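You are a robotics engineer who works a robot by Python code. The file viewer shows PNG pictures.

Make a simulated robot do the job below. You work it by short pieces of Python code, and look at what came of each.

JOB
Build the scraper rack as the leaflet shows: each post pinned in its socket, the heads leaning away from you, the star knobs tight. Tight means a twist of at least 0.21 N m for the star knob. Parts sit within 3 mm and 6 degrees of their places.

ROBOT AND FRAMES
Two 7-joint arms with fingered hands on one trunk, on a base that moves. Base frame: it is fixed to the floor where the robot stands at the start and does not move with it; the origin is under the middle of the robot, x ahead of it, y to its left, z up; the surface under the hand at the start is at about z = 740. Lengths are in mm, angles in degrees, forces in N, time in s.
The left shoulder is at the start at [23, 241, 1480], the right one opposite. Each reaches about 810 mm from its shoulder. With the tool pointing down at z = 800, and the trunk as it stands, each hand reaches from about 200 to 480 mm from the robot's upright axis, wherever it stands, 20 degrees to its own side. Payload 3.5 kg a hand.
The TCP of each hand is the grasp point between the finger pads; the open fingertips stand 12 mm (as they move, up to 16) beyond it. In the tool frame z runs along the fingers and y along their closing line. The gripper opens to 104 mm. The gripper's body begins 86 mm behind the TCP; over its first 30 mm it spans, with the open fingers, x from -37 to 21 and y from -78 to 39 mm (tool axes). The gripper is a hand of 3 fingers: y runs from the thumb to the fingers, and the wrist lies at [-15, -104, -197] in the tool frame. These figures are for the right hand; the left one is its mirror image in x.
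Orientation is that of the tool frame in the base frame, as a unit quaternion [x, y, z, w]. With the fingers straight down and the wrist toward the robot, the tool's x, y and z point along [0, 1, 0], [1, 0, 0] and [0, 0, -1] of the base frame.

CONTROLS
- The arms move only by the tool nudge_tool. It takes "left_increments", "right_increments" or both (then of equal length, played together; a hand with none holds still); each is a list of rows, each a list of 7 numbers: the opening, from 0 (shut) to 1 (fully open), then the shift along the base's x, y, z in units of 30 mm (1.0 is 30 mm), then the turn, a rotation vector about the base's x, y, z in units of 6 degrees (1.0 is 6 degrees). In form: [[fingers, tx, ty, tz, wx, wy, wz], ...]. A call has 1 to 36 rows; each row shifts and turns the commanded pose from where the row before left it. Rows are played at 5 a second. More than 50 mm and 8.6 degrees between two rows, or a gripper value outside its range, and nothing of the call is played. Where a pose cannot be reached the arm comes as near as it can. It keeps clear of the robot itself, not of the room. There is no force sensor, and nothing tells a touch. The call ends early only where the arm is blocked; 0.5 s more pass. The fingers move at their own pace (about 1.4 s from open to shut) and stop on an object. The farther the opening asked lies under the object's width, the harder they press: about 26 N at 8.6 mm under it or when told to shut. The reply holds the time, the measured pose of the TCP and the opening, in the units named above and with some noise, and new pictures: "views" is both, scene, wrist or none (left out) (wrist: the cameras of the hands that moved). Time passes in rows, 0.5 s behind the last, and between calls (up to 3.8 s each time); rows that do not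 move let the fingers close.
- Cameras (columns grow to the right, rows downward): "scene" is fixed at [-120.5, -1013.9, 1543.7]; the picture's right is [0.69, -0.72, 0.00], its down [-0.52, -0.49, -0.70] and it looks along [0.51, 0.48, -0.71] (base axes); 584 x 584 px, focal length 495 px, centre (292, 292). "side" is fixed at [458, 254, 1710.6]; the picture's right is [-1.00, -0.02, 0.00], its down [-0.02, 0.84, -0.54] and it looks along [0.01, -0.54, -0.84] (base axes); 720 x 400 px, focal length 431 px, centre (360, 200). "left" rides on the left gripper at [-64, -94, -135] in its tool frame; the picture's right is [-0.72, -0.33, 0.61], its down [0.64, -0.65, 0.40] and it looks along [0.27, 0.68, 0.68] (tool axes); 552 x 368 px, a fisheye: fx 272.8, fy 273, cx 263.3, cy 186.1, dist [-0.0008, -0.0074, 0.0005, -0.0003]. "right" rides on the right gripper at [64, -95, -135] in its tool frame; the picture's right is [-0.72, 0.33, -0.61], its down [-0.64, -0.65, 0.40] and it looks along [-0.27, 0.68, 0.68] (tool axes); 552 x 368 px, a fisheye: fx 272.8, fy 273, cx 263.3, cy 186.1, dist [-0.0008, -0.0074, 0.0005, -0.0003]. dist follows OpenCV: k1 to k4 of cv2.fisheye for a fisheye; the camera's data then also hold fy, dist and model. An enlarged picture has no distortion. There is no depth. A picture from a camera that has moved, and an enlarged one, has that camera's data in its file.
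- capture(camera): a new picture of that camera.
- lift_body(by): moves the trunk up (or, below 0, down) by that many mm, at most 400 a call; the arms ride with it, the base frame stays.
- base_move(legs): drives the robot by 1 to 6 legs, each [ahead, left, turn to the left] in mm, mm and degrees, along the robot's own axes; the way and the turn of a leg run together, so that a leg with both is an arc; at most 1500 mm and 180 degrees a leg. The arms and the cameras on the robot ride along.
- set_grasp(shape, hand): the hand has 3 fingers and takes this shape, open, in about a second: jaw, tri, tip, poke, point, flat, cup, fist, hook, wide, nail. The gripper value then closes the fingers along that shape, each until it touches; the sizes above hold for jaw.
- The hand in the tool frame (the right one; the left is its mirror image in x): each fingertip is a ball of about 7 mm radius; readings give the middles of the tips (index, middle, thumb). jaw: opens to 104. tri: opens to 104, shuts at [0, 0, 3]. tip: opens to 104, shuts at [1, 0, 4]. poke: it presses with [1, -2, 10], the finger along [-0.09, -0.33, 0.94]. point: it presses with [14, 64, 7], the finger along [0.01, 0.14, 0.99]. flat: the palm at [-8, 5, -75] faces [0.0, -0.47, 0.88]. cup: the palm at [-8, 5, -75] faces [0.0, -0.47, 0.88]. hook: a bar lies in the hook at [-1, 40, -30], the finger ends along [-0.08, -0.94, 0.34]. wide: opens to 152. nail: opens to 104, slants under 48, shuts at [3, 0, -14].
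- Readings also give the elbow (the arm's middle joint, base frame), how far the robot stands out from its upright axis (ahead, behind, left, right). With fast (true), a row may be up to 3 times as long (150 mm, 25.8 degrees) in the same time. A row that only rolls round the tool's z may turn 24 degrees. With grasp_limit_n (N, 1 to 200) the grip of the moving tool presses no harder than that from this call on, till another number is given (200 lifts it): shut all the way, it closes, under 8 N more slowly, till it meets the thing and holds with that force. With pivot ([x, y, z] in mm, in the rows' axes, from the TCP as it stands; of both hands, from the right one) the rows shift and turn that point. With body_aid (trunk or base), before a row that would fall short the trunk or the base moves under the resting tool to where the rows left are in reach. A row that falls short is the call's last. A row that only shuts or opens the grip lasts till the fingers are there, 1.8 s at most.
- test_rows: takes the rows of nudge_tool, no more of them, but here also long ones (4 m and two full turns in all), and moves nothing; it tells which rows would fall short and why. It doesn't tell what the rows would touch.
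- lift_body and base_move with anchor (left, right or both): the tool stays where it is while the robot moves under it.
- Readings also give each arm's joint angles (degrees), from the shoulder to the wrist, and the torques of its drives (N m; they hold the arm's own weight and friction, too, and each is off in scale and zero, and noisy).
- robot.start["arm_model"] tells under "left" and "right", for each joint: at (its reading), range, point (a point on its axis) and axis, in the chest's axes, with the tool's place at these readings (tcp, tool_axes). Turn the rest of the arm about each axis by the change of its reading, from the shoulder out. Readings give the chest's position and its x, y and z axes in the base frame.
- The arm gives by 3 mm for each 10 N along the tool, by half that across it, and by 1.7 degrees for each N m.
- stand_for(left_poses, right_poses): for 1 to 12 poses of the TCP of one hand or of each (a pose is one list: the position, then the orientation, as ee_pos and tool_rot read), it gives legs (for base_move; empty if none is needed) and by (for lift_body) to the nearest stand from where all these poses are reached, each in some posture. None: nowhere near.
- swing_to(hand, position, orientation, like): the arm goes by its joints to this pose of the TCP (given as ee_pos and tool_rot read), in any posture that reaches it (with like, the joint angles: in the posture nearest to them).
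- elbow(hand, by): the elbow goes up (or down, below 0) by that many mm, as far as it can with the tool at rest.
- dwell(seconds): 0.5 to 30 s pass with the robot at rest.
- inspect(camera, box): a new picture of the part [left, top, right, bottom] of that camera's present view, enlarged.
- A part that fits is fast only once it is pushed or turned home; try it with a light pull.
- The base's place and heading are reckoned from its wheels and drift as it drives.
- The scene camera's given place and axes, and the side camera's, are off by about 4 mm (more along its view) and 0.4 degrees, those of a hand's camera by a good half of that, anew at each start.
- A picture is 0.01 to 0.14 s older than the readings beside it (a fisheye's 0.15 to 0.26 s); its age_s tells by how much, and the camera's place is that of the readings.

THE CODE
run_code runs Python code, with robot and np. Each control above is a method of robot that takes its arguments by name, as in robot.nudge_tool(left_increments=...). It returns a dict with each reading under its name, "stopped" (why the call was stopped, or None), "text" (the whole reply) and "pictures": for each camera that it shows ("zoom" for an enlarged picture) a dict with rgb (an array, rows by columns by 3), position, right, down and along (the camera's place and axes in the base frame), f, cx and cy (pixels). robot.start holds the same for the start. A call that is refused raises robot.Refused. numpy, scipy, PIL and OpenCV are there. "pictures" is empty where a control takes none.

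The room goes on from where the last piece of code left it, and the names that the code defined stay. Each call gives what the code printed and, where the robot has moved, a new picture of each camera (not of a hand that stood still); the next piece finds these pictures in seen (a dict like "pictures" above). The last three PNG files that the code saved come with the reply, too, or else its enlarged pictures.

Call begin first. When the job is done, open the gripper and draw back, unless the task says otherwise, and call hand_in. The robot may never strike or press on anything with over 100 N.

Request:
begin()

```text
The code runs in /workdir/runs/start0.
time_s: 0.0
left_ee_pos: [343.2, -48.7, 997.2]
left_tool_rot: [0.707, 0.707, 0.0, 0.0]
left_gripper_width: 103.8
left_shape: jaw
left_fingertips: [[-6.3, 57.9, 3.1], [10.3, 58.7, 3.5], [-0.8, -59.5, 1.9]]
left_joint angles: [10.0, -2.7, -57.3, 90.1, -24.9, -77.8, 59.3]
left_joint torques: [5.78, -5.11, 0.33, 5.54, -0.42, 0.4, 0.08]
left_elbow: [89.3, 203.6, 1184.8]
right_ee_pos: [335.2, -405.0, 991.4]
right_tool_rot: [0.706, 0.708, 0.0, 0.001]
right_gripper_width: 103.7
right_shape: jaw
right_fingertips: [[5.6, 57.9, 3.2], [-10.5, 58.5, 4.0], [0.2, -59.4, 2.3]]
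right_joint angles: [-22.5, 43.9, 0.0, 104.5, 31.4, -41.6, 15.1]
right_joint torques: [2.3, 8.07, 5.16, 3.72, 0.04, 0.57, 0.02]
right_elbow: [-35.1, -447.9, 1269.4]
trunk travel left (down, up): [-574.0, 180.0]
robot x, y, heading: [-0.3, -0.3, 0.1]
stands out: [419.0, 240.0, 302.0, 519.0]
chest position: [2.3, -0.4, 1481.2]
chest axes: [[1.0, 0.0, -0.0083], [0.0, 1.0, 0.0], [0.0083, 0.0, 1.0]]
at 0 s; pictures: scene, right, left, side
```

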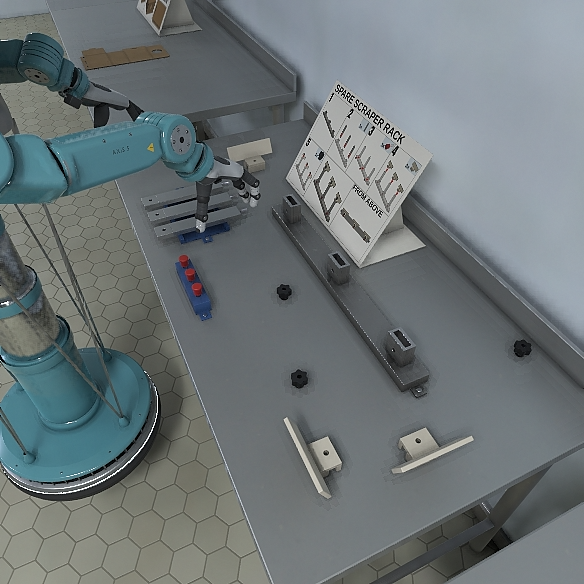

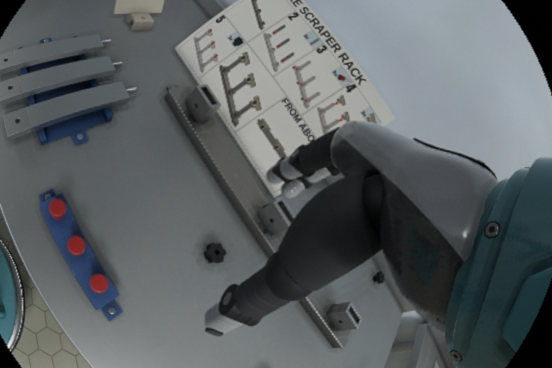

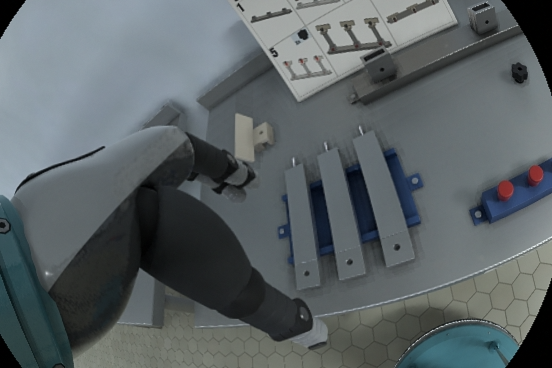

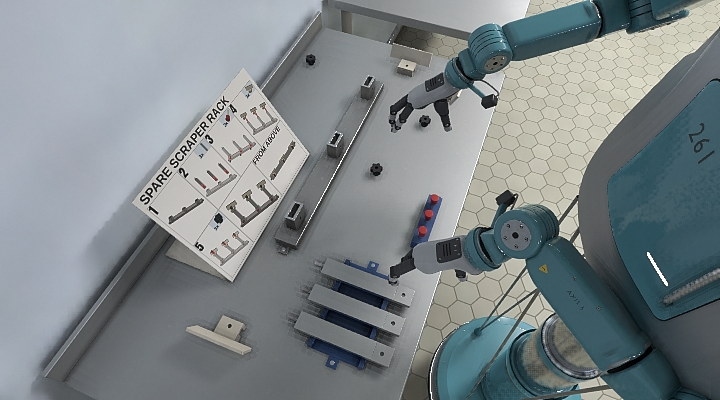

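```python
from PIL import Image
import json
print(robot.start.keys())
print(robot.start['arm_model'])
def save(p,name):
    Image.fromarray(np.asarray(p['rgb']).astype('uint8')).save(name)
r=robot.inspect(camera='scene',box=[280,75,440,270]); save(r['pictures']['zoom'],'a.png'); print(r['text'])
r=robot.inspect(camera='side',box=[125,60,315,290]); save(r['pictures']['zoom'],'b.png')
r=robot.inspect(camera='right',box=[170,0,400,190]); save(r['pictures']['zoom'],'c.png')
print({k:(v if k!='rgb' else v.shape) for k,v in r['pictures']['zoom'].items()})
```

```text
dict_keys(['stopped', 'text', 'time_s', 'left_ee_pos', 'left_tool_rot', 'left_gripper_width', 'left_shape', 'left_fingertips', 'left_joint angles', 'left_joint torques', 'left_elbow', 'right_ee_pos', 'right_tool_rot', 'right_gripper_width', 'right_shape', 'right_fingertips', 'right_joint angles', 'right_joint torques', 'right_elbow', 'trunk travel left (down, up)', 'robot x, y, heading', 'stands out', 'chest position', 'chest axes', 'pictures', 'arm_model'])
{'left': {'at': [9.96, -2.73, -57.32, 90.08, -24.94, -77.78, 59.35], 'range': [[-66.0, 170.0], [-23.0, 147.0], [-147.0, 147.0], [2.0, 144.0], [-164.0, 164.0], [-115.0, 115.0], [-172.0, 172.0]], 'point': [[20.0, 173.5, 0.0], [20.0, 240.5, 0.0], [35.6, 236.2, -89.0], [87.2, 202.0, -292.9], [138.9, 125.7, -309.2], [238.2, -33.5, -283.8], [271.7, -33.4, -327.4]], 'axis': [[0.0, -1.0, 0.0], [0.9849, 0.0, 0.173], [-0.1728, 0.0476, 0.9838], [-0.8335, -0.5393, -0.1203], [-0.5245, 0.8407, -0.1343], [-0.6827, -0.5096, -0.5237], [-0.6082, -0.001, 0.7938]], 'slides': [False, False, False, False, False, False, False], 'tcp': [344.2, -48.3, -480.2], 'tool_axes': [[-0.0004, 1.0, 0.001], [1.0, 0.0004, 0.0081], [0.0081, 0.001, -1.0]]}, 'right': {'at': [-22.53, 43.85, 0.01, 104.53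, 31.44, -41.6, 15.14], 'range': [[-66.0, 170.0], [-23.0, 147.0], [-147.0, 147.0], [2.0, 144.0], [-164.0, 164.0], [-115.0, 115.0], [-172.0, 172.0]], 'point': [[20.0, -173.5, 0.0], [20.0, -240.5, 0.0], [-5.0, -303.2, -60.3], [-36.8, -449.5, -211.9], [48.0, -453.3, -251.3], [230.4, -420.4, -289.9], [263.9, -420.4, -333.6]], 'axis': [[0.0, -1.0, 0.0], [-0.9237, 0.0, 0.3832], [-0.2763, -0.6928, -0.6661], [0.2654, -0.7211, 0.64], [0.9635, 0.1737, -0.2037], [0.2078, -0.9651, 0.1596], [0.6083, -0.0003, -0.7937]], 'slides': [False, False, False, False, False, False, False], 'tcp': [336.4, -405.4, -486.3], 'tool_axes': [[-0.0005, 1.0, -0.0008], [1.0, 0.0005, 0.0082], [0.0082, -0.0008, -1.0]]}}
2.99 times; it has an f, cx and cy of its own
{'position': array([ 241.1, -340.2, 1127. ]), 'right': array([ 0.3259, -0.7183,  0.6147]), 'down': array([-0.6517, -0.6417, -0.4044]), 'along': array([ 0.6849, -0.2687, -0.6773]), 'f': 499.9, 'cx': 214.9, 'cy': 501.0, 'age_s': 0.18, 'rgb': (552, 552, 3)}
at 0 s; pictures: a.png, b.png, c.png
```

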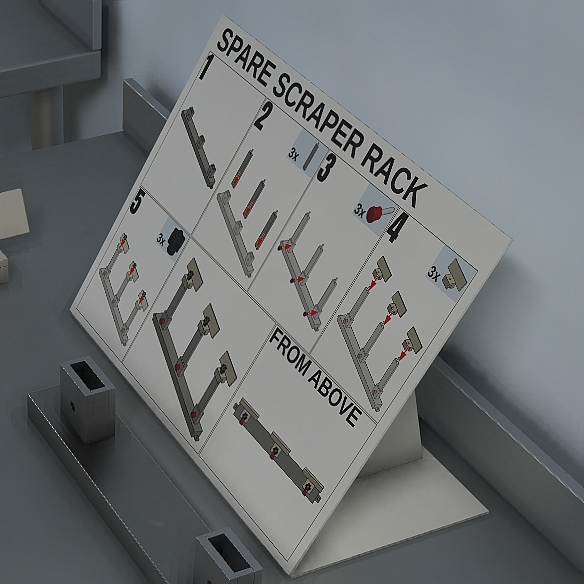

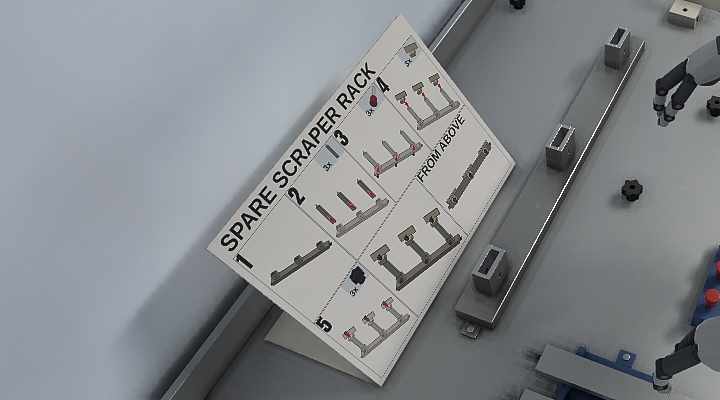

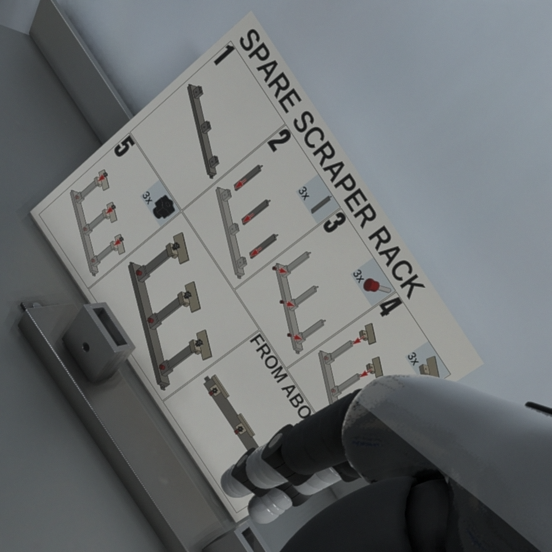

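```python
def zoom(cam,box,name=None,rot=0,scale=1):
    r=robot.inspect(camera=cam,box=[int(b) for b in box]); p=r['pictures']['zoom']
    if name:
        im=Image.fromarray(np.asarray(p['rgb']).astype('uint8'))
        if scale!=1: im=im.resize((int(im.width*scale),int(im.height*scale)),Image.LANCZOS)
        if rot: im=im.rotate(rot,Image.BICUBIC,expand=True)
        im.save(name)
    return p
p=zoom('right',[205,40,285,130],'a.png',rot=55,scale=1.6)
p=zoom('scene',[312,150,385,250],'b.png',rot=0,scale=1.6)
p=zoom('left',[290,0,440,80],'c.png',rot=0,scale=1.6)
```

```text
at 0 s; pictures: a.png, b.png, c.png
```

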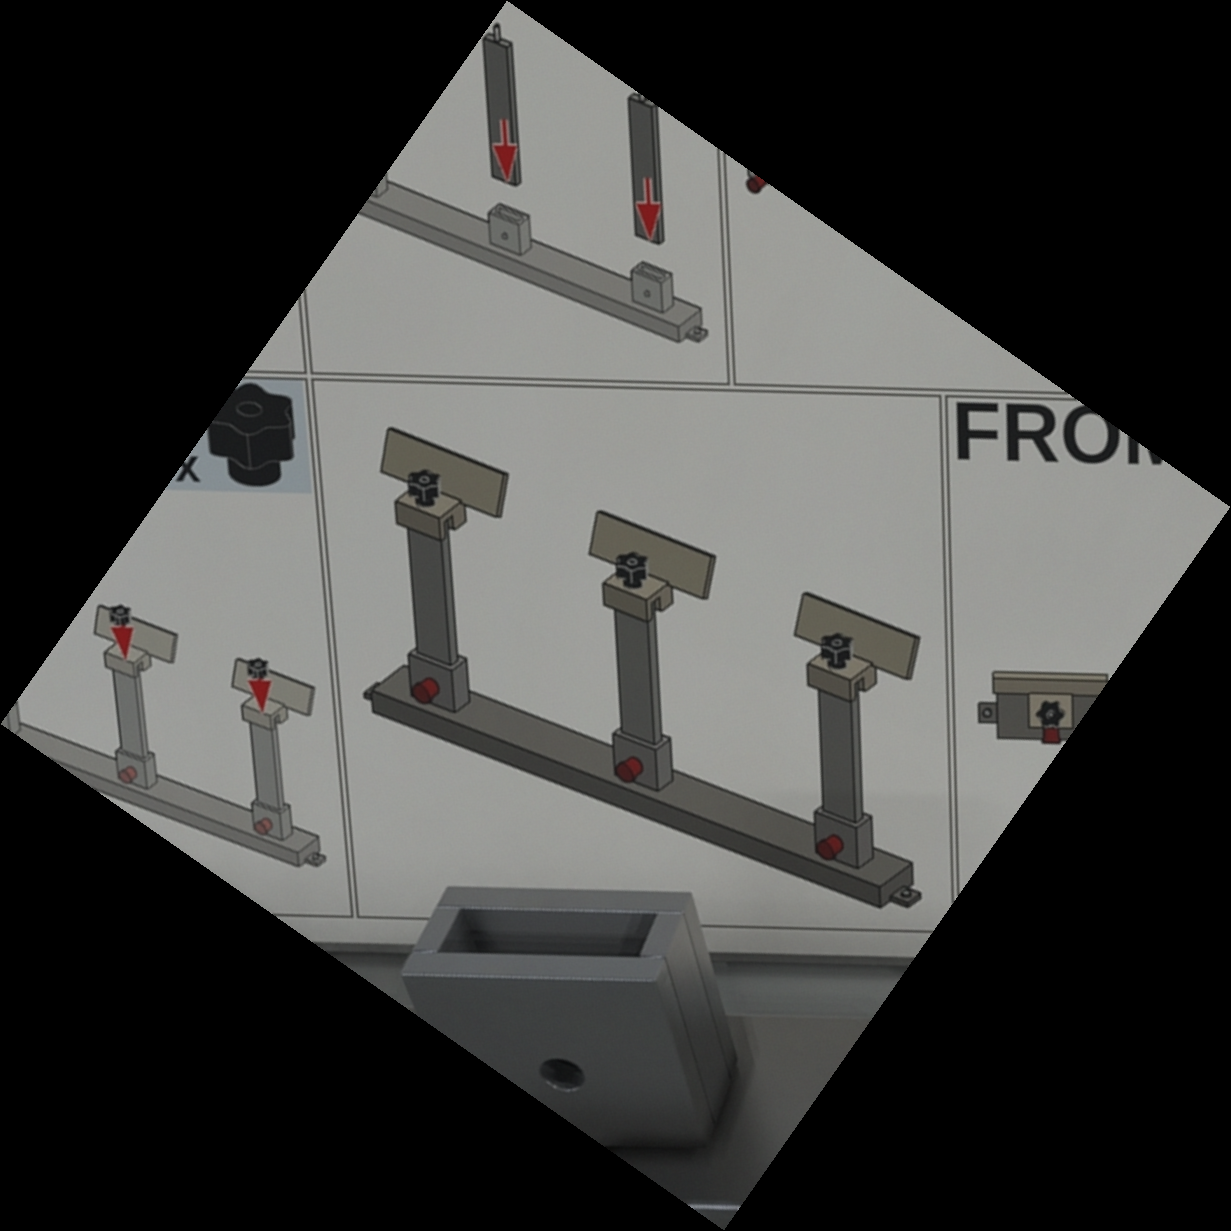

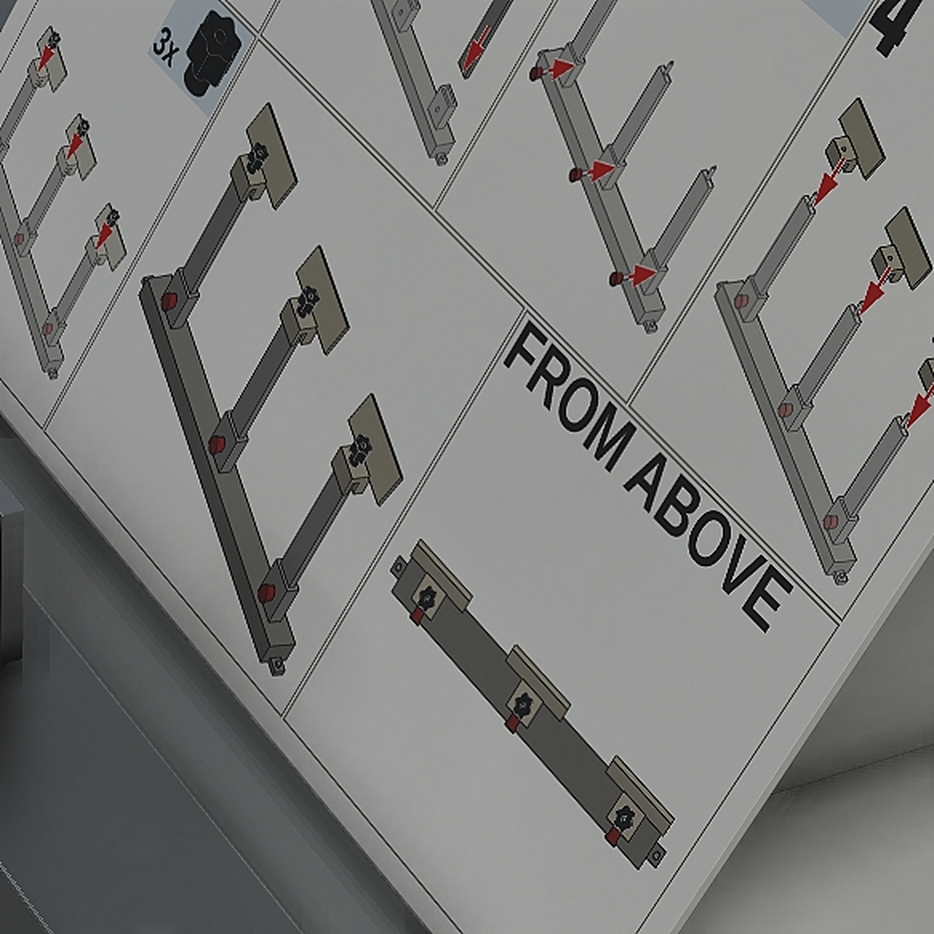

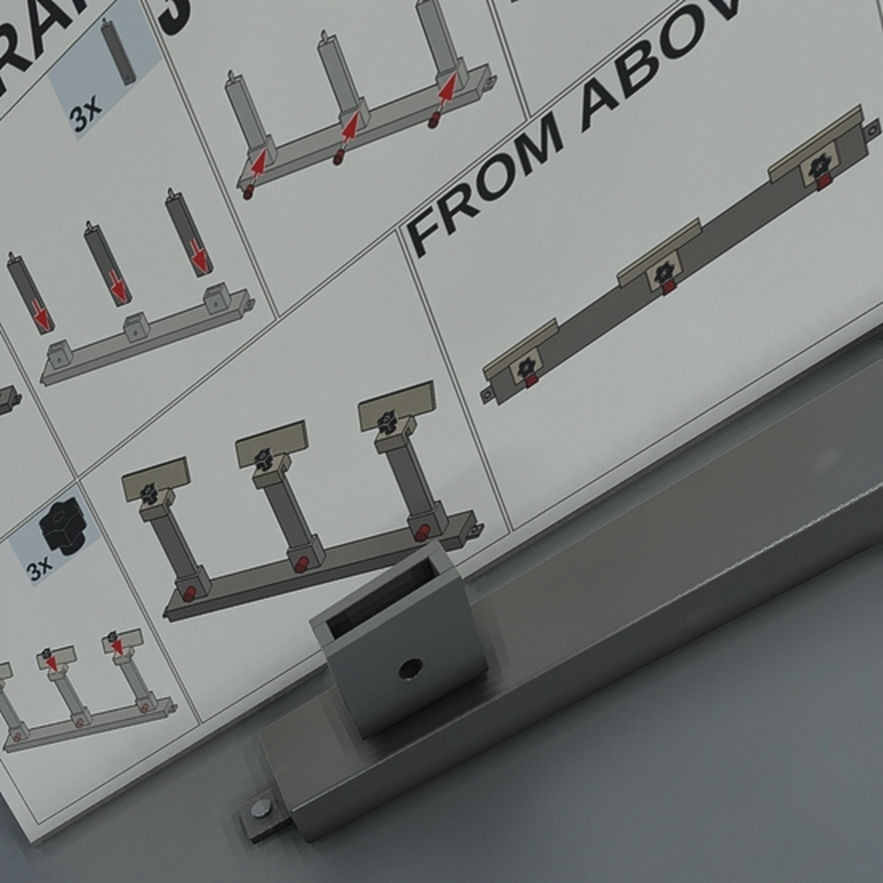

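```python
P={}
P['l_posts']=zoom('left',[265,110,445,300],'a.png',scale=1.6)
P['r_posts']=zoom('right',[0,20,150,160],'b.png',scale=1.6)
P['s_posts']=zoom('side',[285,245,425,375],'c.png',scale=1.6)
for k in ['l_posts','r_posts','s_posts']:
    print({kk:(v if kk!='rgb' else v.shape) for kk,v in P[k].items()})
print({kk:(v if kk!='rgb' else v.shape) for kk,v in robot.start['pictures']['left'].items()})
```

```text
{'position': array([ 247.8, -111.9, 1133.7]), 'right': array([-0.3256, -0.719 , -0.614 ]), 'down': array([-0.6527,  0.6409, -0.4042]), 'along': array([ 0.6841,  0.2692, -0.6779]), 'f': 630.5, 'cx': 5.1, 'cy': 215.0, 'age_s': 0.207, 'rgb': (552, 552, 3)}
{'position': array([ 241.1, -340.2, 1127. ]), 'right': array([ 0.3259, -0.7183,  0.6147]), 'down': array([-0.6517, -0.6417, -0.4044]), 'along': array([ 0.6849, -0.2687, -0.6773]), 'f': 270.3, 'cx': 579.3, 'cy': 579.3, 'age_s': 0.18, 'rgb': (552, 552, 3)}
{'position': array([ 458. ,  254. , 1710.6]), 'right': array([-0.9998, -0.0192,  0.    ]), 'down': array([-0.0161,  0.8386, -0.5445]), 'along': array([ 0.0104, -0.5444, -0.8388]), 'f': 1327.5, 'cx': 375.4, 'cy': -138.5, 'age_s': 0.032, 'rgb': (400, 720, 3)}
{'position': array([ 247.8, -111.9, 1133.7]), 'right': array([-0.3256, -0.719 , -0.614 ]), 'down': array([-0.6527,  0.6409, -0.4042]), 'along': array([ 0.6841,  0.2692, -0.6779]), 'f': 272.8, 'cx': 263.3, 'cy': 186.1, 'fy': 273.0, 'dist': array([-0.0008, -0.0074,  0.0005, -0.0003]), 'model': 'fisheye', 'age_s': 0.207, 'rgb': (368, 552, 3)}
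at 0 s; pictures: a.png, b.png, c.png
```

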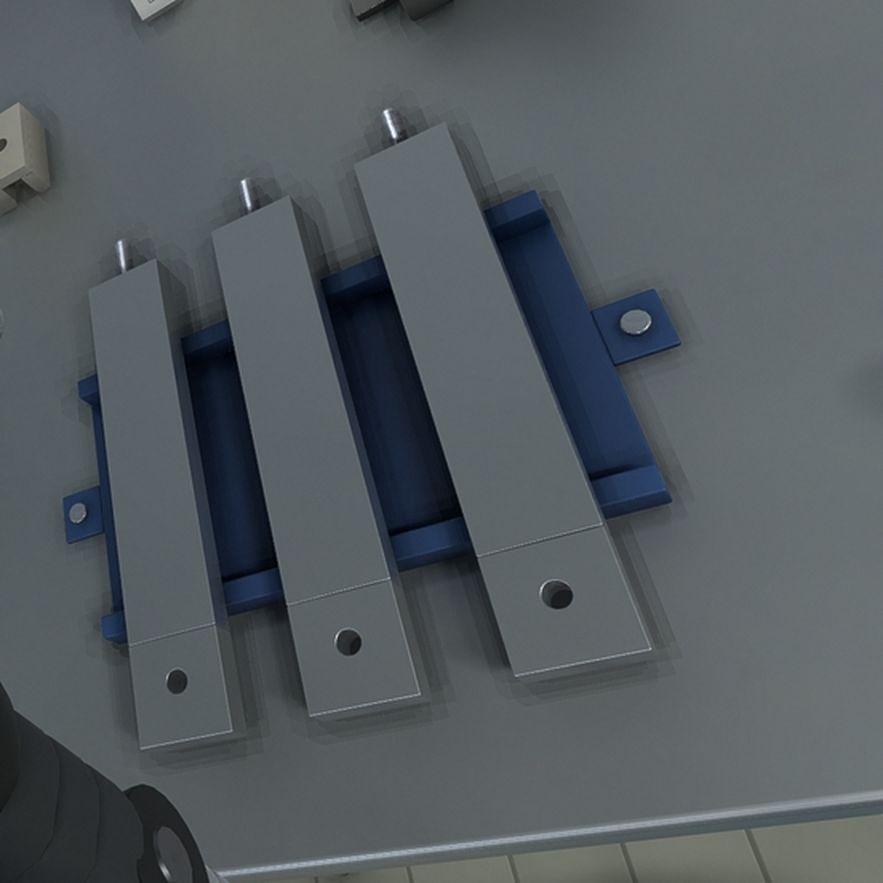

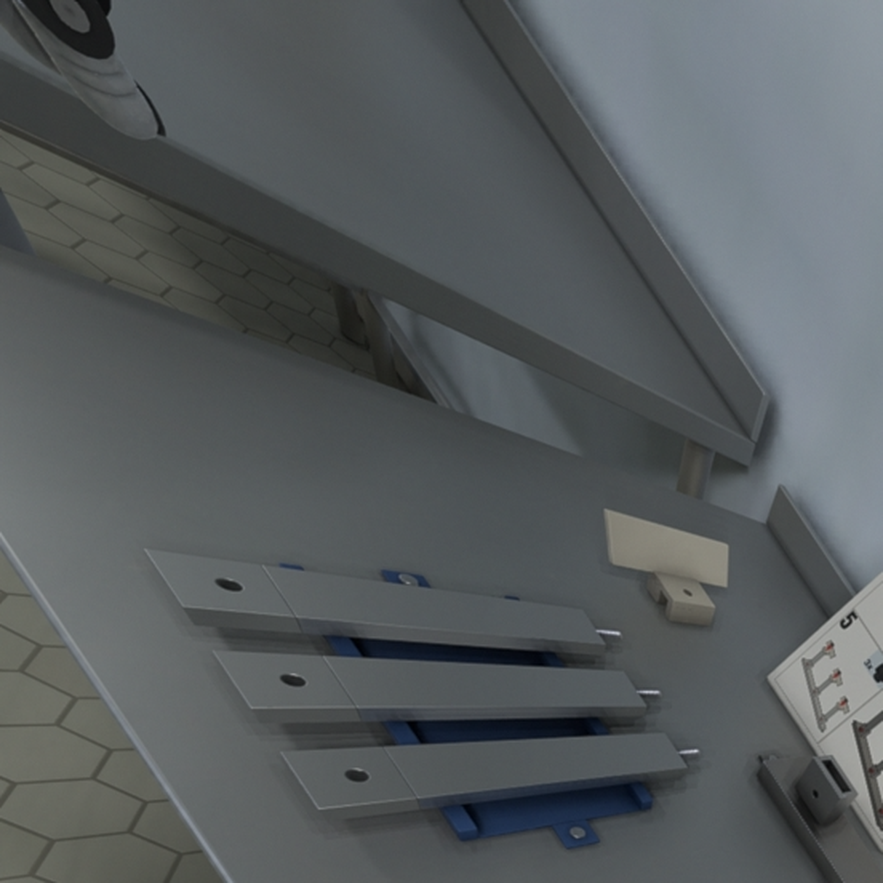

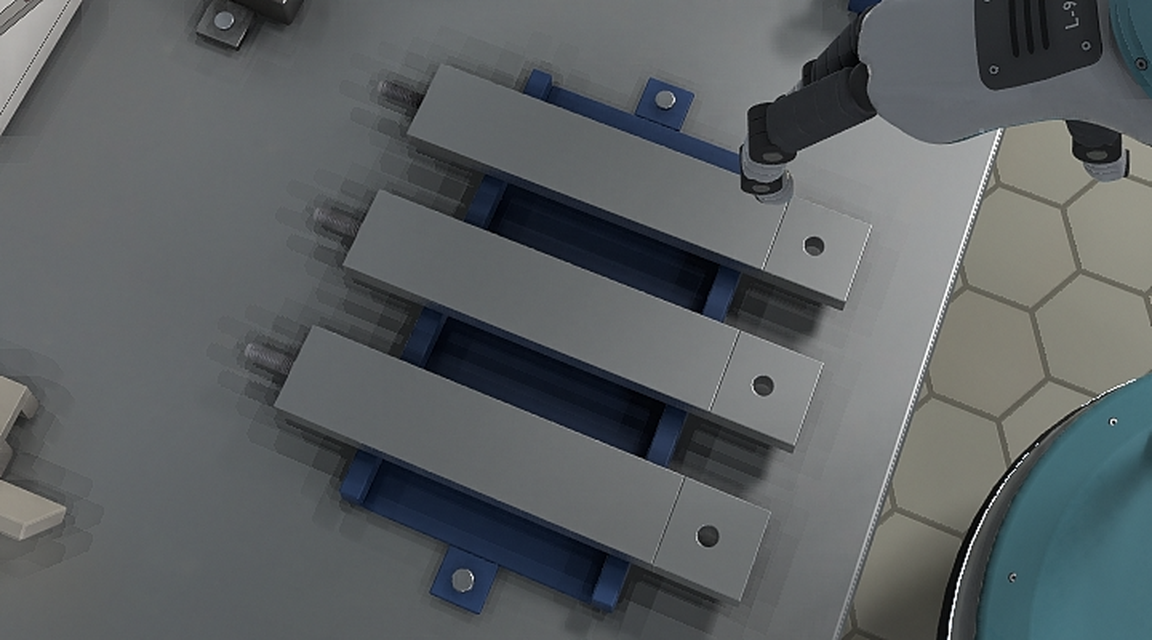

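```python
import cv2
from scipy.spatial.transform import Rotation as Rot
np.set_printoptions(precision=1,suppress=True,linewidth=160)
def ray(p,u,v,s=1.0):
    u=(u+0.5)/s-0.5; v=(v+0.5)/s-0.5
    fy=p.get('fy',p['f'])
    x=(u-p['cx'])/p['f']; y=(v-p['cy'])/fy
    if p.get('model')=='fisheye':
        td=np.hypot(x,y); k=p['dist']; t=td
        for i in range(20):
            t=td/(1+k[0]*t**2+k[1]*t**4+k[2]*t**6+k[3]*t**8)
        if td>1e-9:
            d=np.array([x/td*np.sin(t),y/td*np.sin(t),np.cos(t)])
        else: d=np.array([0,0,1.])
    else: d=np.array([x,y,1.])
    D=d[0]*np.array(p['right'])+d[1]*np.array(p['down'])+d[2]*np.array(p['along'])
    return np.array(p['position'],float),D/np.linalg.norm(D)
def proj(p,X,s=1.0):
    X=np.atleast_2d(X)-np.array(p['position'])
    c=np.stack([X@p['right'],X@p['down'],X@p['along']],1)
    fy=p.get('fy',p['f'])
    if p.get('model')=='fisheye':
        r=np.hypot(c[:,0],c[:,1]); t=np.arctan2(r,c[:,2]); k=p['dist']
        td=t*(1+k[0]*t**2+k[1]*t**4+k[2]*t**6+k[3]*t**8)
        x=c[:,0]/r*td; y=c[:,1]/r*td
    else: x=c[:,0]/c[:,2]; y=c[:,1]/c[:,2]
    uv=np.stack([x*p['f']+p['cx'],y*fy+p['cy']],1)
    return (uv+0.5)*s-0.5
def tri(*rays):
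    A=np.zeros((3,3));b=np.zeros(3)
    for o,d in rays:
        M=np.eye(3)-np.outer(d,d);A+=M;b+=M@o
    X=np.linalg.solve(A,b)
    return X,np.array([np.linalg.norm(np.cross(X-o,d)) for o,d in rays])
def onz(r,z):
    o,d=r; return o+d*(z-o[2])/d[2]
L,R_,S=P['l_posts'],P['r_posts'],P['s_posts']
pts={'A hole':[(556,594),(357,774),(814,245)],'B hole':[(348,642),(292,680),(763,385)],'C hole':[(177,680),(229,584),(708,536)],
'A bot r':[(652,649),(319,808),(871,226)],'A bot l':[(516,676),(281,752),(845,303)],'A top r':[(446,123),(683,758),(445,64)],'A top l':[(354,163),(665,733),(407,133)],
'B bot r':[(420,695),(251,710),(823,364)],'B bot l':[(310,716),(213,651),(795,445)],'B top r':[(290,196),(642,701),(383,190)],'B top l':[(212,231),(625,672),(343,264)],
'C bot r':[(232,731),(185,607),(770,511)],'C bot l':[(141,749),(146,549),(740,600)],'C top r':[(156,259),(601,641),(316,325)],'C top l':[(89,290),(583,609),(276,405)],
'bolt r':[(636,321),(578,833),(665,100)],'bolt l':[(78,513),(408,579),(462,580)]}
for k,v in pts.items():
    print(k,*tri(*[ray(p,*uv,1.6) for p,uv in zip((L,R_,S),v)]), tri(*[ray(p,*uv,1.6) for p,uv in zip((L,R_),v)]))
P['r_pins']=zoom('right',[20,180,150,330],'a.png',scale=1.6)
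P['c_pins']=zoom('scene',[155,240,235,330],'b.png',scale=1.6)
P['c_heads']=zoom('scene',[270,350,490,510],'c.png',scale=1.6)
```

```text
A hole [ 365.7 -100.6  770.5] [4.8 4.  1. ] (array([365.8, -99.9, 769.4]), array([4.4, 4.4]))
B hole [390.7 -34.9 769.7] [4.5 3.5 1.3] (array([391.7, -32.7, 766.3]), array([3.8, 3.8]))
C hole [416.1  30.6 770. ] [4.4 3.8 1. ] (array([418.3,  34.5, 764.8]), array([3.9, 3.9]))
A bot r [ 338.4 -111.1  769.1] [5.1 4.1 1.1] (array([ 337.9, -111. ,  769.5]), array([4.6, 4.6]))
A bot l [352.4 -74.1 768.5] [4.8 4.1 0.8] (array([352.4, -73.5, 767.5]), array([4.5, 4.5]))
A top r [ 540.  -186.8  777.8] [5.7 4.6 1.6] (array([ 533.9, -187.7,  784.4]), array([4.7, 4.7]))
A top l [ 558.4 -153.6  770. ] [2.3 2.5 0.2] (array([ 559.2, -153.5,  769.2]), array([2.4, 2.4]))
B bot r [363.3 -45.5 767.7] [4.6 3.5 1.4] (array([364.1, -43.3, 764. ]), array([3.9, 3.9]))
B bot l [377.4  -8.8 769.3] [4.9 4.  1.2] (array([378.8,  -5.8, 764.7]), array([4.3, 4.3]))
B top r [ 566.2 -123.   773.8] [3.4 2.8 0.8] (array([ 563.3, -123.8,  776.6]), array([2.9, 2.9]))
B top l [583.9 -88.1 769.6] [2.7 3.  0.7] (array([587.9, -86.6, 765.6]), array([2.6, 2.6]))
C bot r [388.8  19.8 769.1] [5.2 4.1 1.5] (array([390.9,  24.3, 763. ]), array([4.4, 4.4]))
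C bot l [402.7  56.7 769.7] [5.2 4.4 1.2] (array([405.6,  62.6, 762.4]), array([4.4, 4.4]))
C top r [592.  -58.  772.2] [2.5 1.9 0.8] (array([591.8, -57.6, 772. ]), array([2.2, 2.2]))
C top l [607.9 -22.2 770.8] [3.1 3.4 0.8] (array([614.1, -18.9, 765.1]), array([2.8, 2.8]))
bolt r [ 434.5 -183.1  747.4] [3.6 3.3 0.3] (array([ 433.9, -183.2,  748.2]), array([3.5, 3.5]))
bolt l [522.1  46.2 748.1] [4.  3.3 1.2] (array([527. ,  51.5, 741. ]), array([3.2, 3.2]))
at 0 s; pictures: a.png, b.png, c.png
```

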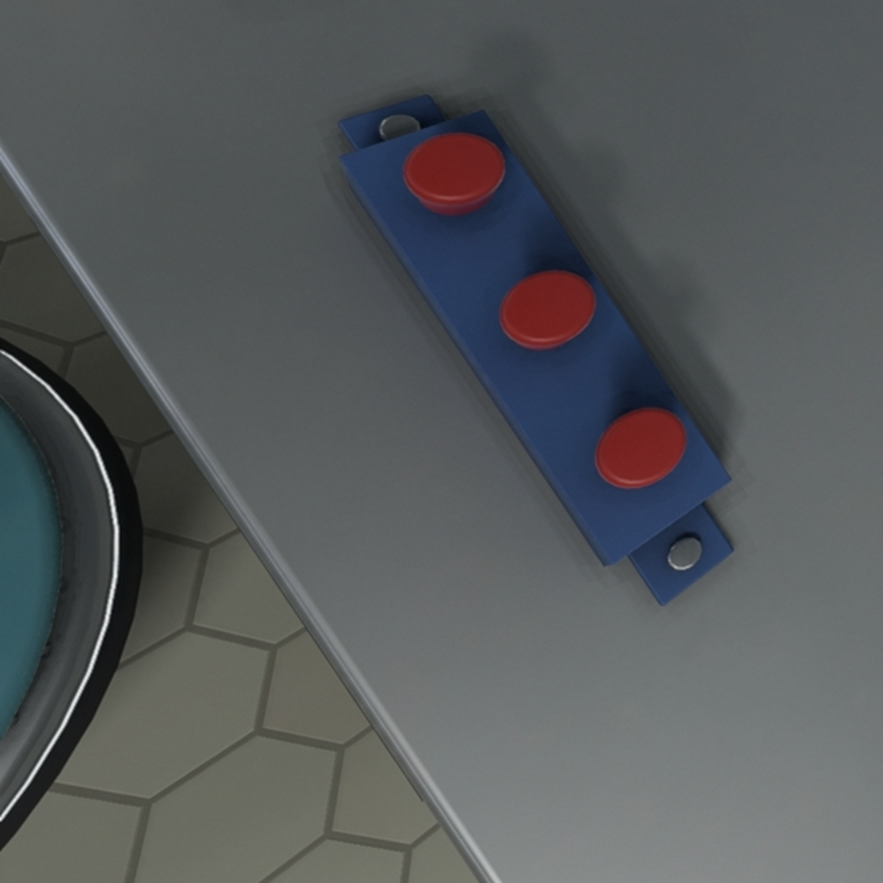

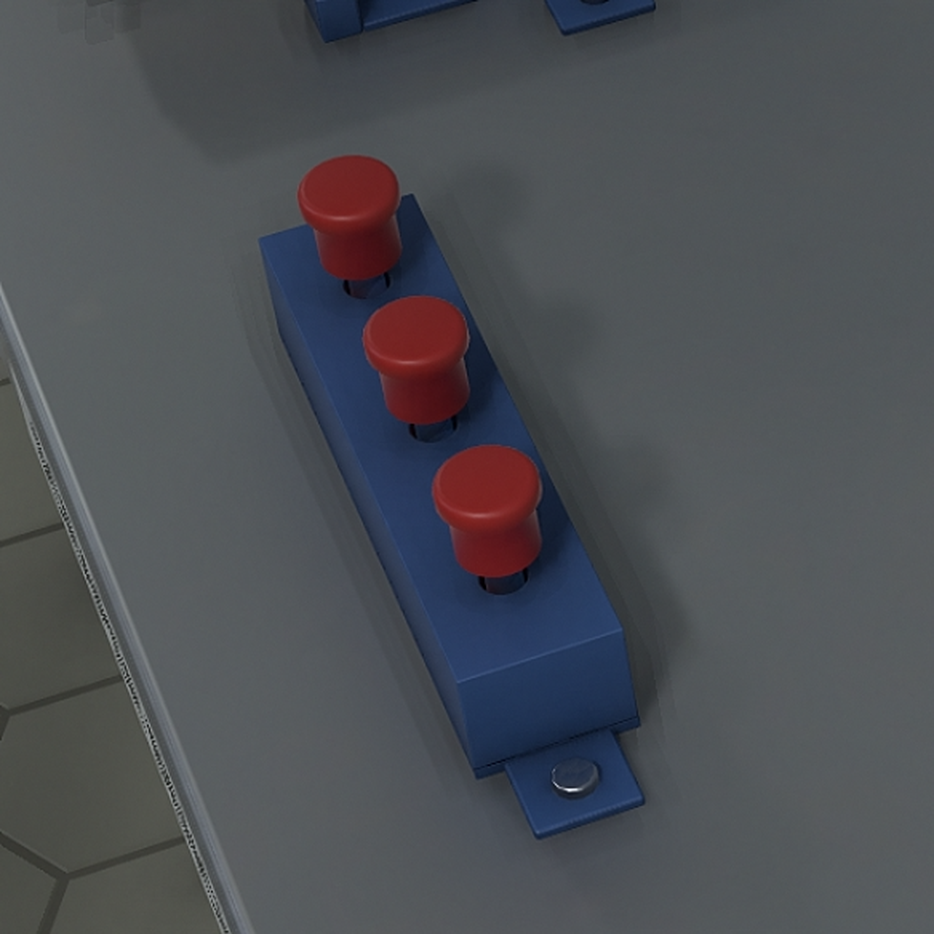

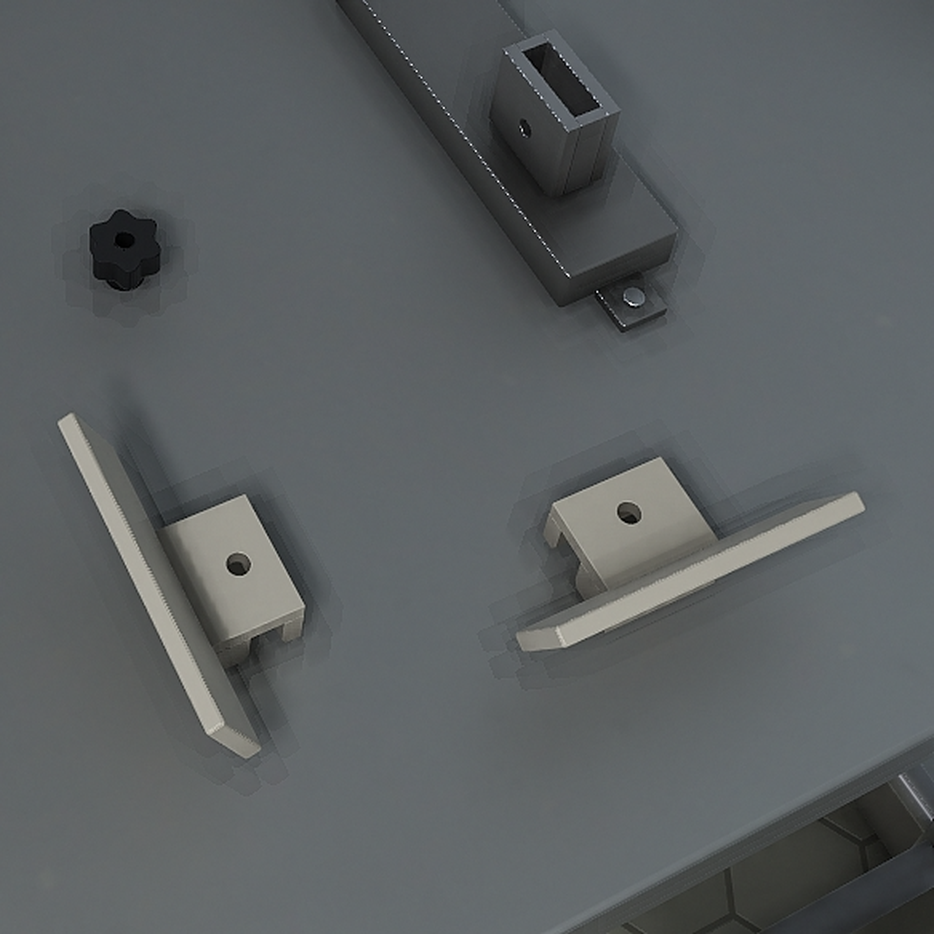

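```python
S0=robot.start['pictures']
sc,sd=S0['scene'],S0['side']
for k,a,b in [('sock1',(291,200),(294,210)),('sock2',(338,260),(335,138)),('sock3',(401,338),(369,80)),('knobA',(284,290),(376,168)),('knobB',(299,376),(425,120)),('knobC',(523,346),(310,58)),
 ('pin1',(184,259),(423,230)),('pin2',(190,272),(429,213)),('pin3',(197,287),(435,198)),('headL',(255,162),(229,325)),('headR1',(326,453),(407,65)),
 ('leaf tl',(338,81),(132,205)),('leaf tr',(433,156),(245,68)),('leaf bl',(287,178),(232,282)),('leaf br',(360,267),(308,155))]:
    X,e=tri(ray(sc,*a),ray(sd,*b)); print(k,X,e)
print('headR2',onz(ray(sc,419,440),768))
for uv in [(118,183),(272,584),(304,120),(584,388)]: print(onz(ray(sc,*uv),740))
P['c_s1']=zoom('scene',[255,175,375,295],'a.png',scale=1.6)
P['c_s3']=zoom('scene',[355,305,455,405],'b.png',scale=1.6)
P['s_s']=zoom('side',[260,60,420,260],'c.png',scale=2)
```

```text
sock1 [ 630.  -294.5  817.2] [1.1 1.1]
sock2 [ 540.3 -525.5  816.6] [0.9 0.9]
sock3 [ 449.9 -754.4  819.4] [0.5 0.5]
knobA [ 428.  -466.8  763.2] [0.3 0.3]
knobB [ 282.4 -647.9  764.1] [0.5 0.5]
knobC [ 646.8 -922.5  761.7] [0.6 0.6]
pin1 [ 317.3 -256.6  796.8] [2.1 2.1]
pin2 [ 299.3 -303.2  799.1] [1.3 1.3]
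pin3 [ 281.1 -349.3  797.3] [1.7 1.7]
headL [753.4 -27.9 762.3] [1.2 1.2]
headR1 [ 265.4 -812.3  789. ] [73.7 73.7]
leaf tl [ 916.1 -191.2  998.3] [3.9 3.9]
leaf tr [ 756.  -585.4 1003.3] [1.6 1.6]
leaf bl [ 773.6 -137.5  744.1] [4.1 4.1]
leaf br [ 623.8 -528.3  740.3] [1.4 1.4]
headR2 [ 325.9 -886.7  768. ]
[425.8 204.7 740. ]
[   5.1 -854.5  740. ]
[1086.    77.6  740. ]
[  651.  -1050.3   740. ]
at 0 s; pictures: a.png, b.png, c.png
```

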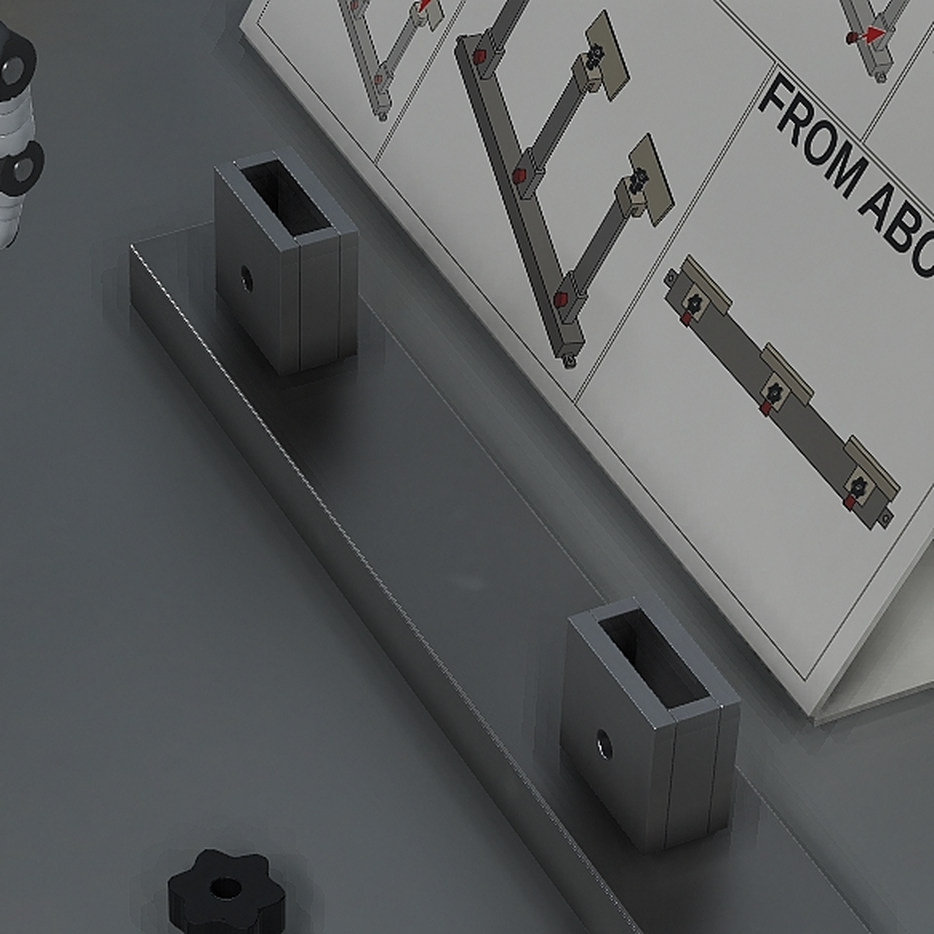

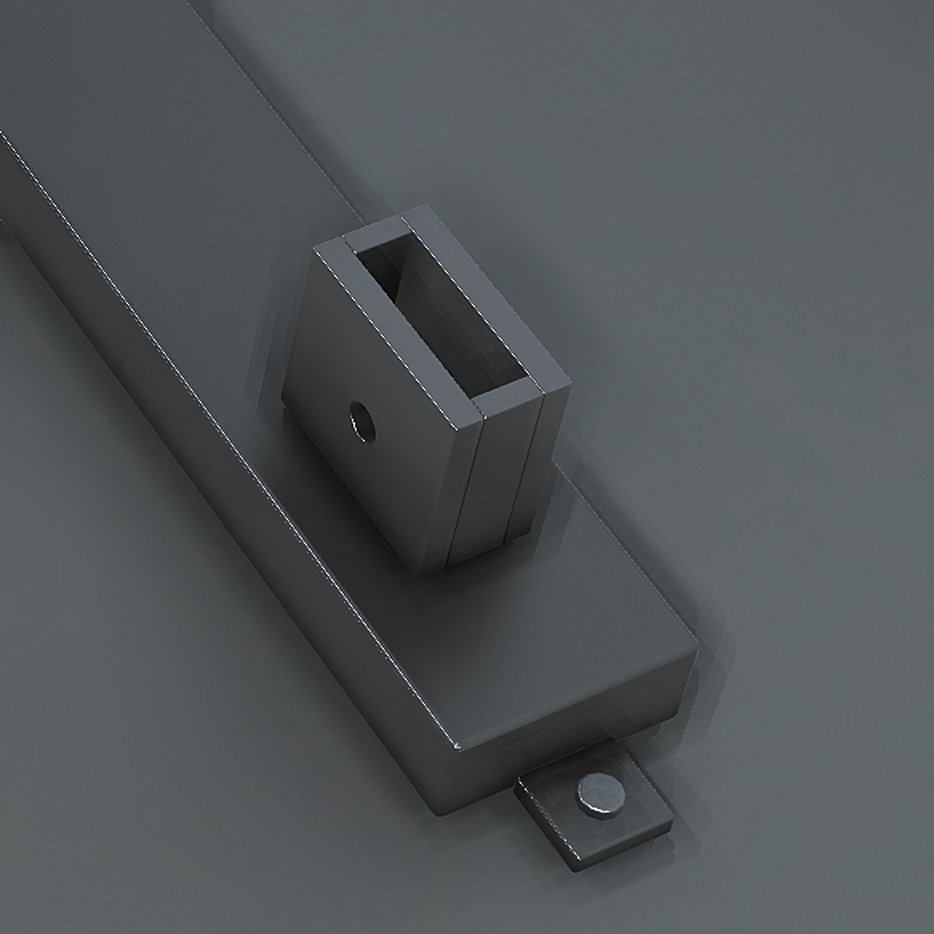

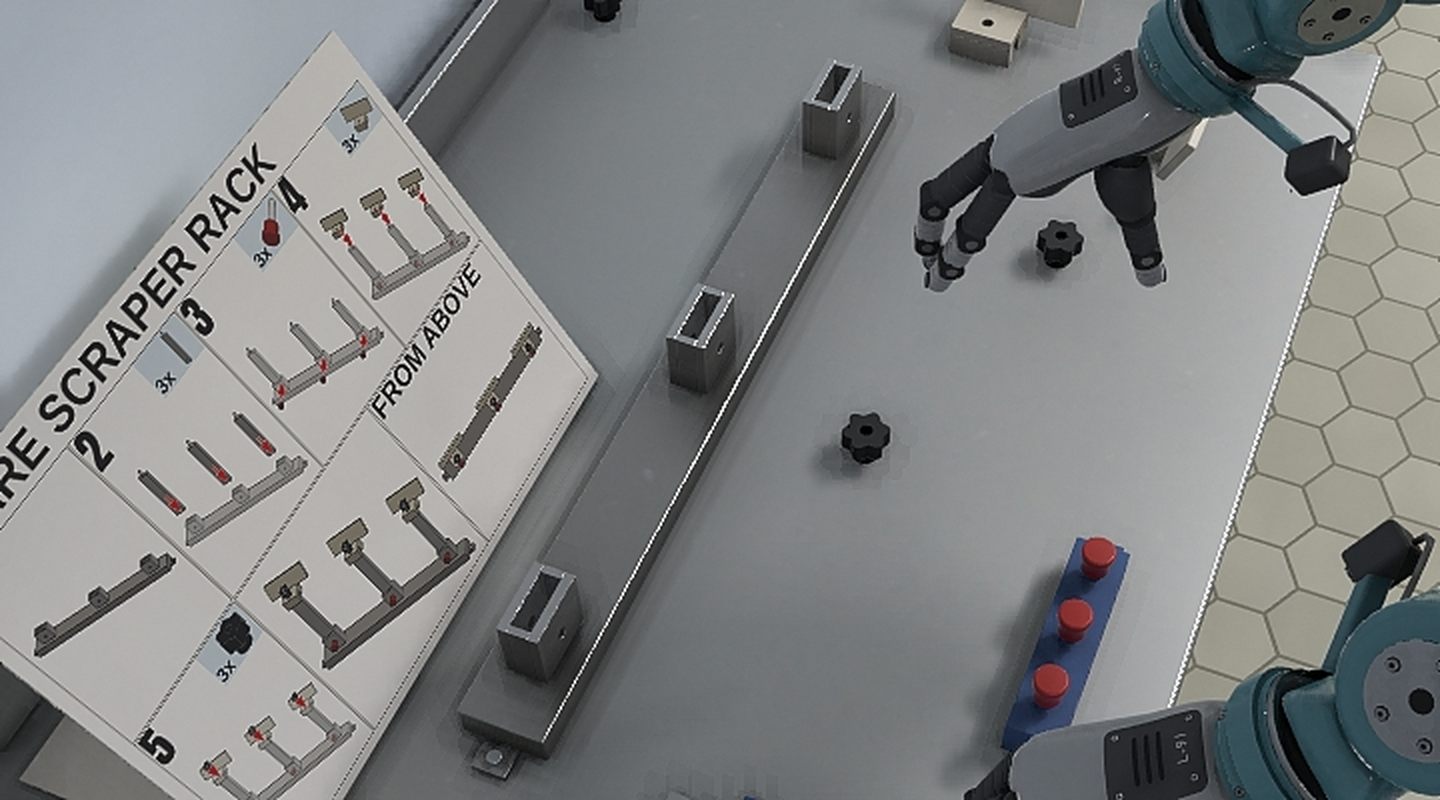

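```python
YAW=np.radians(-21.4)
Aax=np.array([np.cos(YAW),np.sin(YAW),0]);Lax=np.array([-np.sin(YAW),np.cos(YAW),0]);Zax=np.array([0,0,1.])
RT=np.stack([Aax,Lax,Zax],1)
def W(a,l=None,z=None):
    v=np.array(a,float) if l is None else np.array([a,l,z],float)
    return RT@v
def T(X): return np.asarray(X)@RT
def rv(ax,deg): return Rot.from_rotvec(np.array(ax,float)/np.linalg.norm(ax)*np.radians(deg)).as_matrix()
def ori(y,z):
    z=np.array(z,float);z/=np.linalg.norm(z);y=np.array(y,float);y-=z*(y@z);y/=np.linalg.norm(y)
    return np.stack([np.cross(y,z),y,z],1)   # in bench frame
def quat(Rt): return Rot.from_matrix(RT@Rt).as_quat()
def pose(p,Rt): return list(W(p))+list(quat(Rt))
AM=robot.start['arm_model']
def fk(hand,q):
    m=AM[hand]; Rm=np.eye(3); t=np.zeros(3); pts=[]; axs=[]
    for i in range(7):
        a=np.array(m['axis'][i]);p=np.array(m['point'][i])
        pts.append(Rm@p+t); axs.append(Rm@a)
        Ri=rv(a,q[i]-m['at'][i]); t=Rm@(p-Ri@p)+t; Rm=Rm@Ri
    return Rm@np.array(m['tcp'])+t, Rm@np.array(m['tool_axes']).T, np.array(pts),np.array(axs)
for h in ['left','right']:
    p,Rm,pts,axs=fk(h,AM[h]['at'])
    print(h,np.linalg.norm(np.diff(pts,axis=0),axis=1), ((pts-p)@Rm)[-3:], np.round((axs@Rm)[-1]*1000))
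s=np.sqrt(.5)
tests={'knobC':[pose([939,-623,755],ori([1,0,0],[0,0,-1]))],
'sock1 horiz':[pose([694,-44,900],ori([0,1,0],[1,0,-0.3]))],
'post':[pose([470,40,763],ori([0,1,0],[-0.3,0,-1]))],
'knob top':[pose([694,-292,1020],ori([np.cos(a),np.sin(a),0],[0,0,-1])) for a in np.radians([-45,0,45,90])]}
for k,v in tests.items():
    try:
        r=robot.stand_for(right_poses=v); print(k,r['text'])
    except Exception as e: print(k,e)
```

```text
left [ 67.   90.5 213.1  93.6 189.3  55. ] [[ 174.3 -203.8 -172.5]
 [  15.  -104.4 -197.2]
 [  15.1  -71.3 -153.4]] [   0. -602. -799.]
right [ 67.   90.5 213.1  93.6 189.3  55.1] [[ -47.9 -286.5 -237.3]
 [ -15.1 -104.4 -197.3]
 [ -15.1  -71.3 -153.3]] [  0. 602. 799.]
knobC legs: [[75.0, -375.0, 0.0]]
by: -400.0
sock1 horiz legs: []
by: -300.0
post legs: []
by: -300.0
knob top legs: [[150.0, -75.0, 0.0]]
by: -200.0
at 0 s; pictures: scene, side
```

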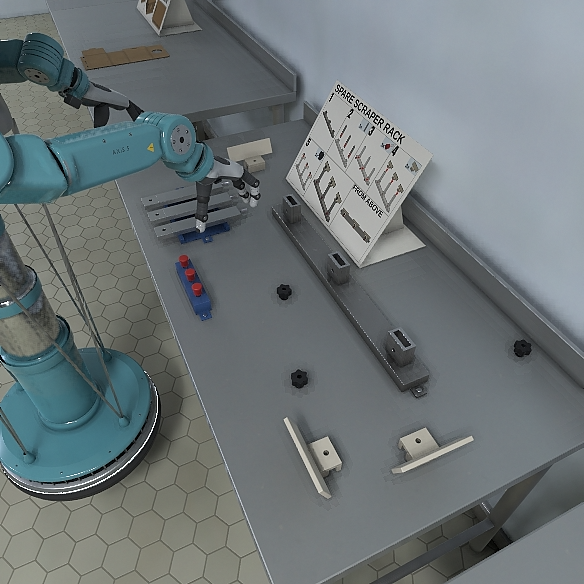

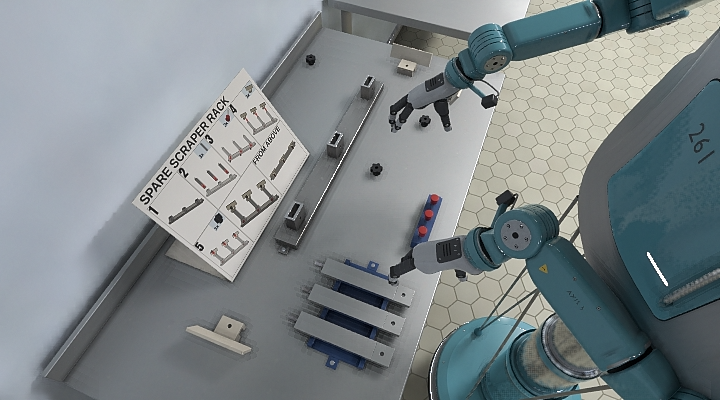

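```python
from PIL import ImageDraw
CUR=dict(robot.start['pictures'])
SZ={'scene':(584,584),'side':(720,400),'left':(552,368),'right':(552,368)}
def look(cam,Xt,half=None,name=None,scale=1.6,fresh=True,px=None):
    if cam in('left','right') and fresh:
        CUR[cam]=robot.capture(camera=cam)['pictures'][cam]
    p=CUR[cam]; X=W(Xt); uv=proj(p,X)[0]
    d=np.linalg.norm(X-p['position'])
    h=px if px else half*p['f']/d
    w,H=SZ[cam]
    hw,hh=(h,h) if cam!='side' else (h*1.8,h)
    box=[max(0,uv[0]-hw),max(0,uv[1]-hh),min(w,uv[0]+hw),min(H,uv[1]+hh)]
    z=zoom(cam,np.round(box),name,scale=scale); z['cam']=cam; z['s']=scale
    return z
P['c1']=look('scene',[694,-44,795],px=28,name='a.png')
P['c2']=look('scene',[694,-292,795],px=28,name='b.png')
P['c3']=look('scene',[694,-538,795],px=32,name='c.png')
print([P[k]['f'] for k in ['c1','c2','c3']])
```

```text
[5164.8, 5164.8, 4519.2]
at 0 s; pictures: a.png, b.png, c.png
```

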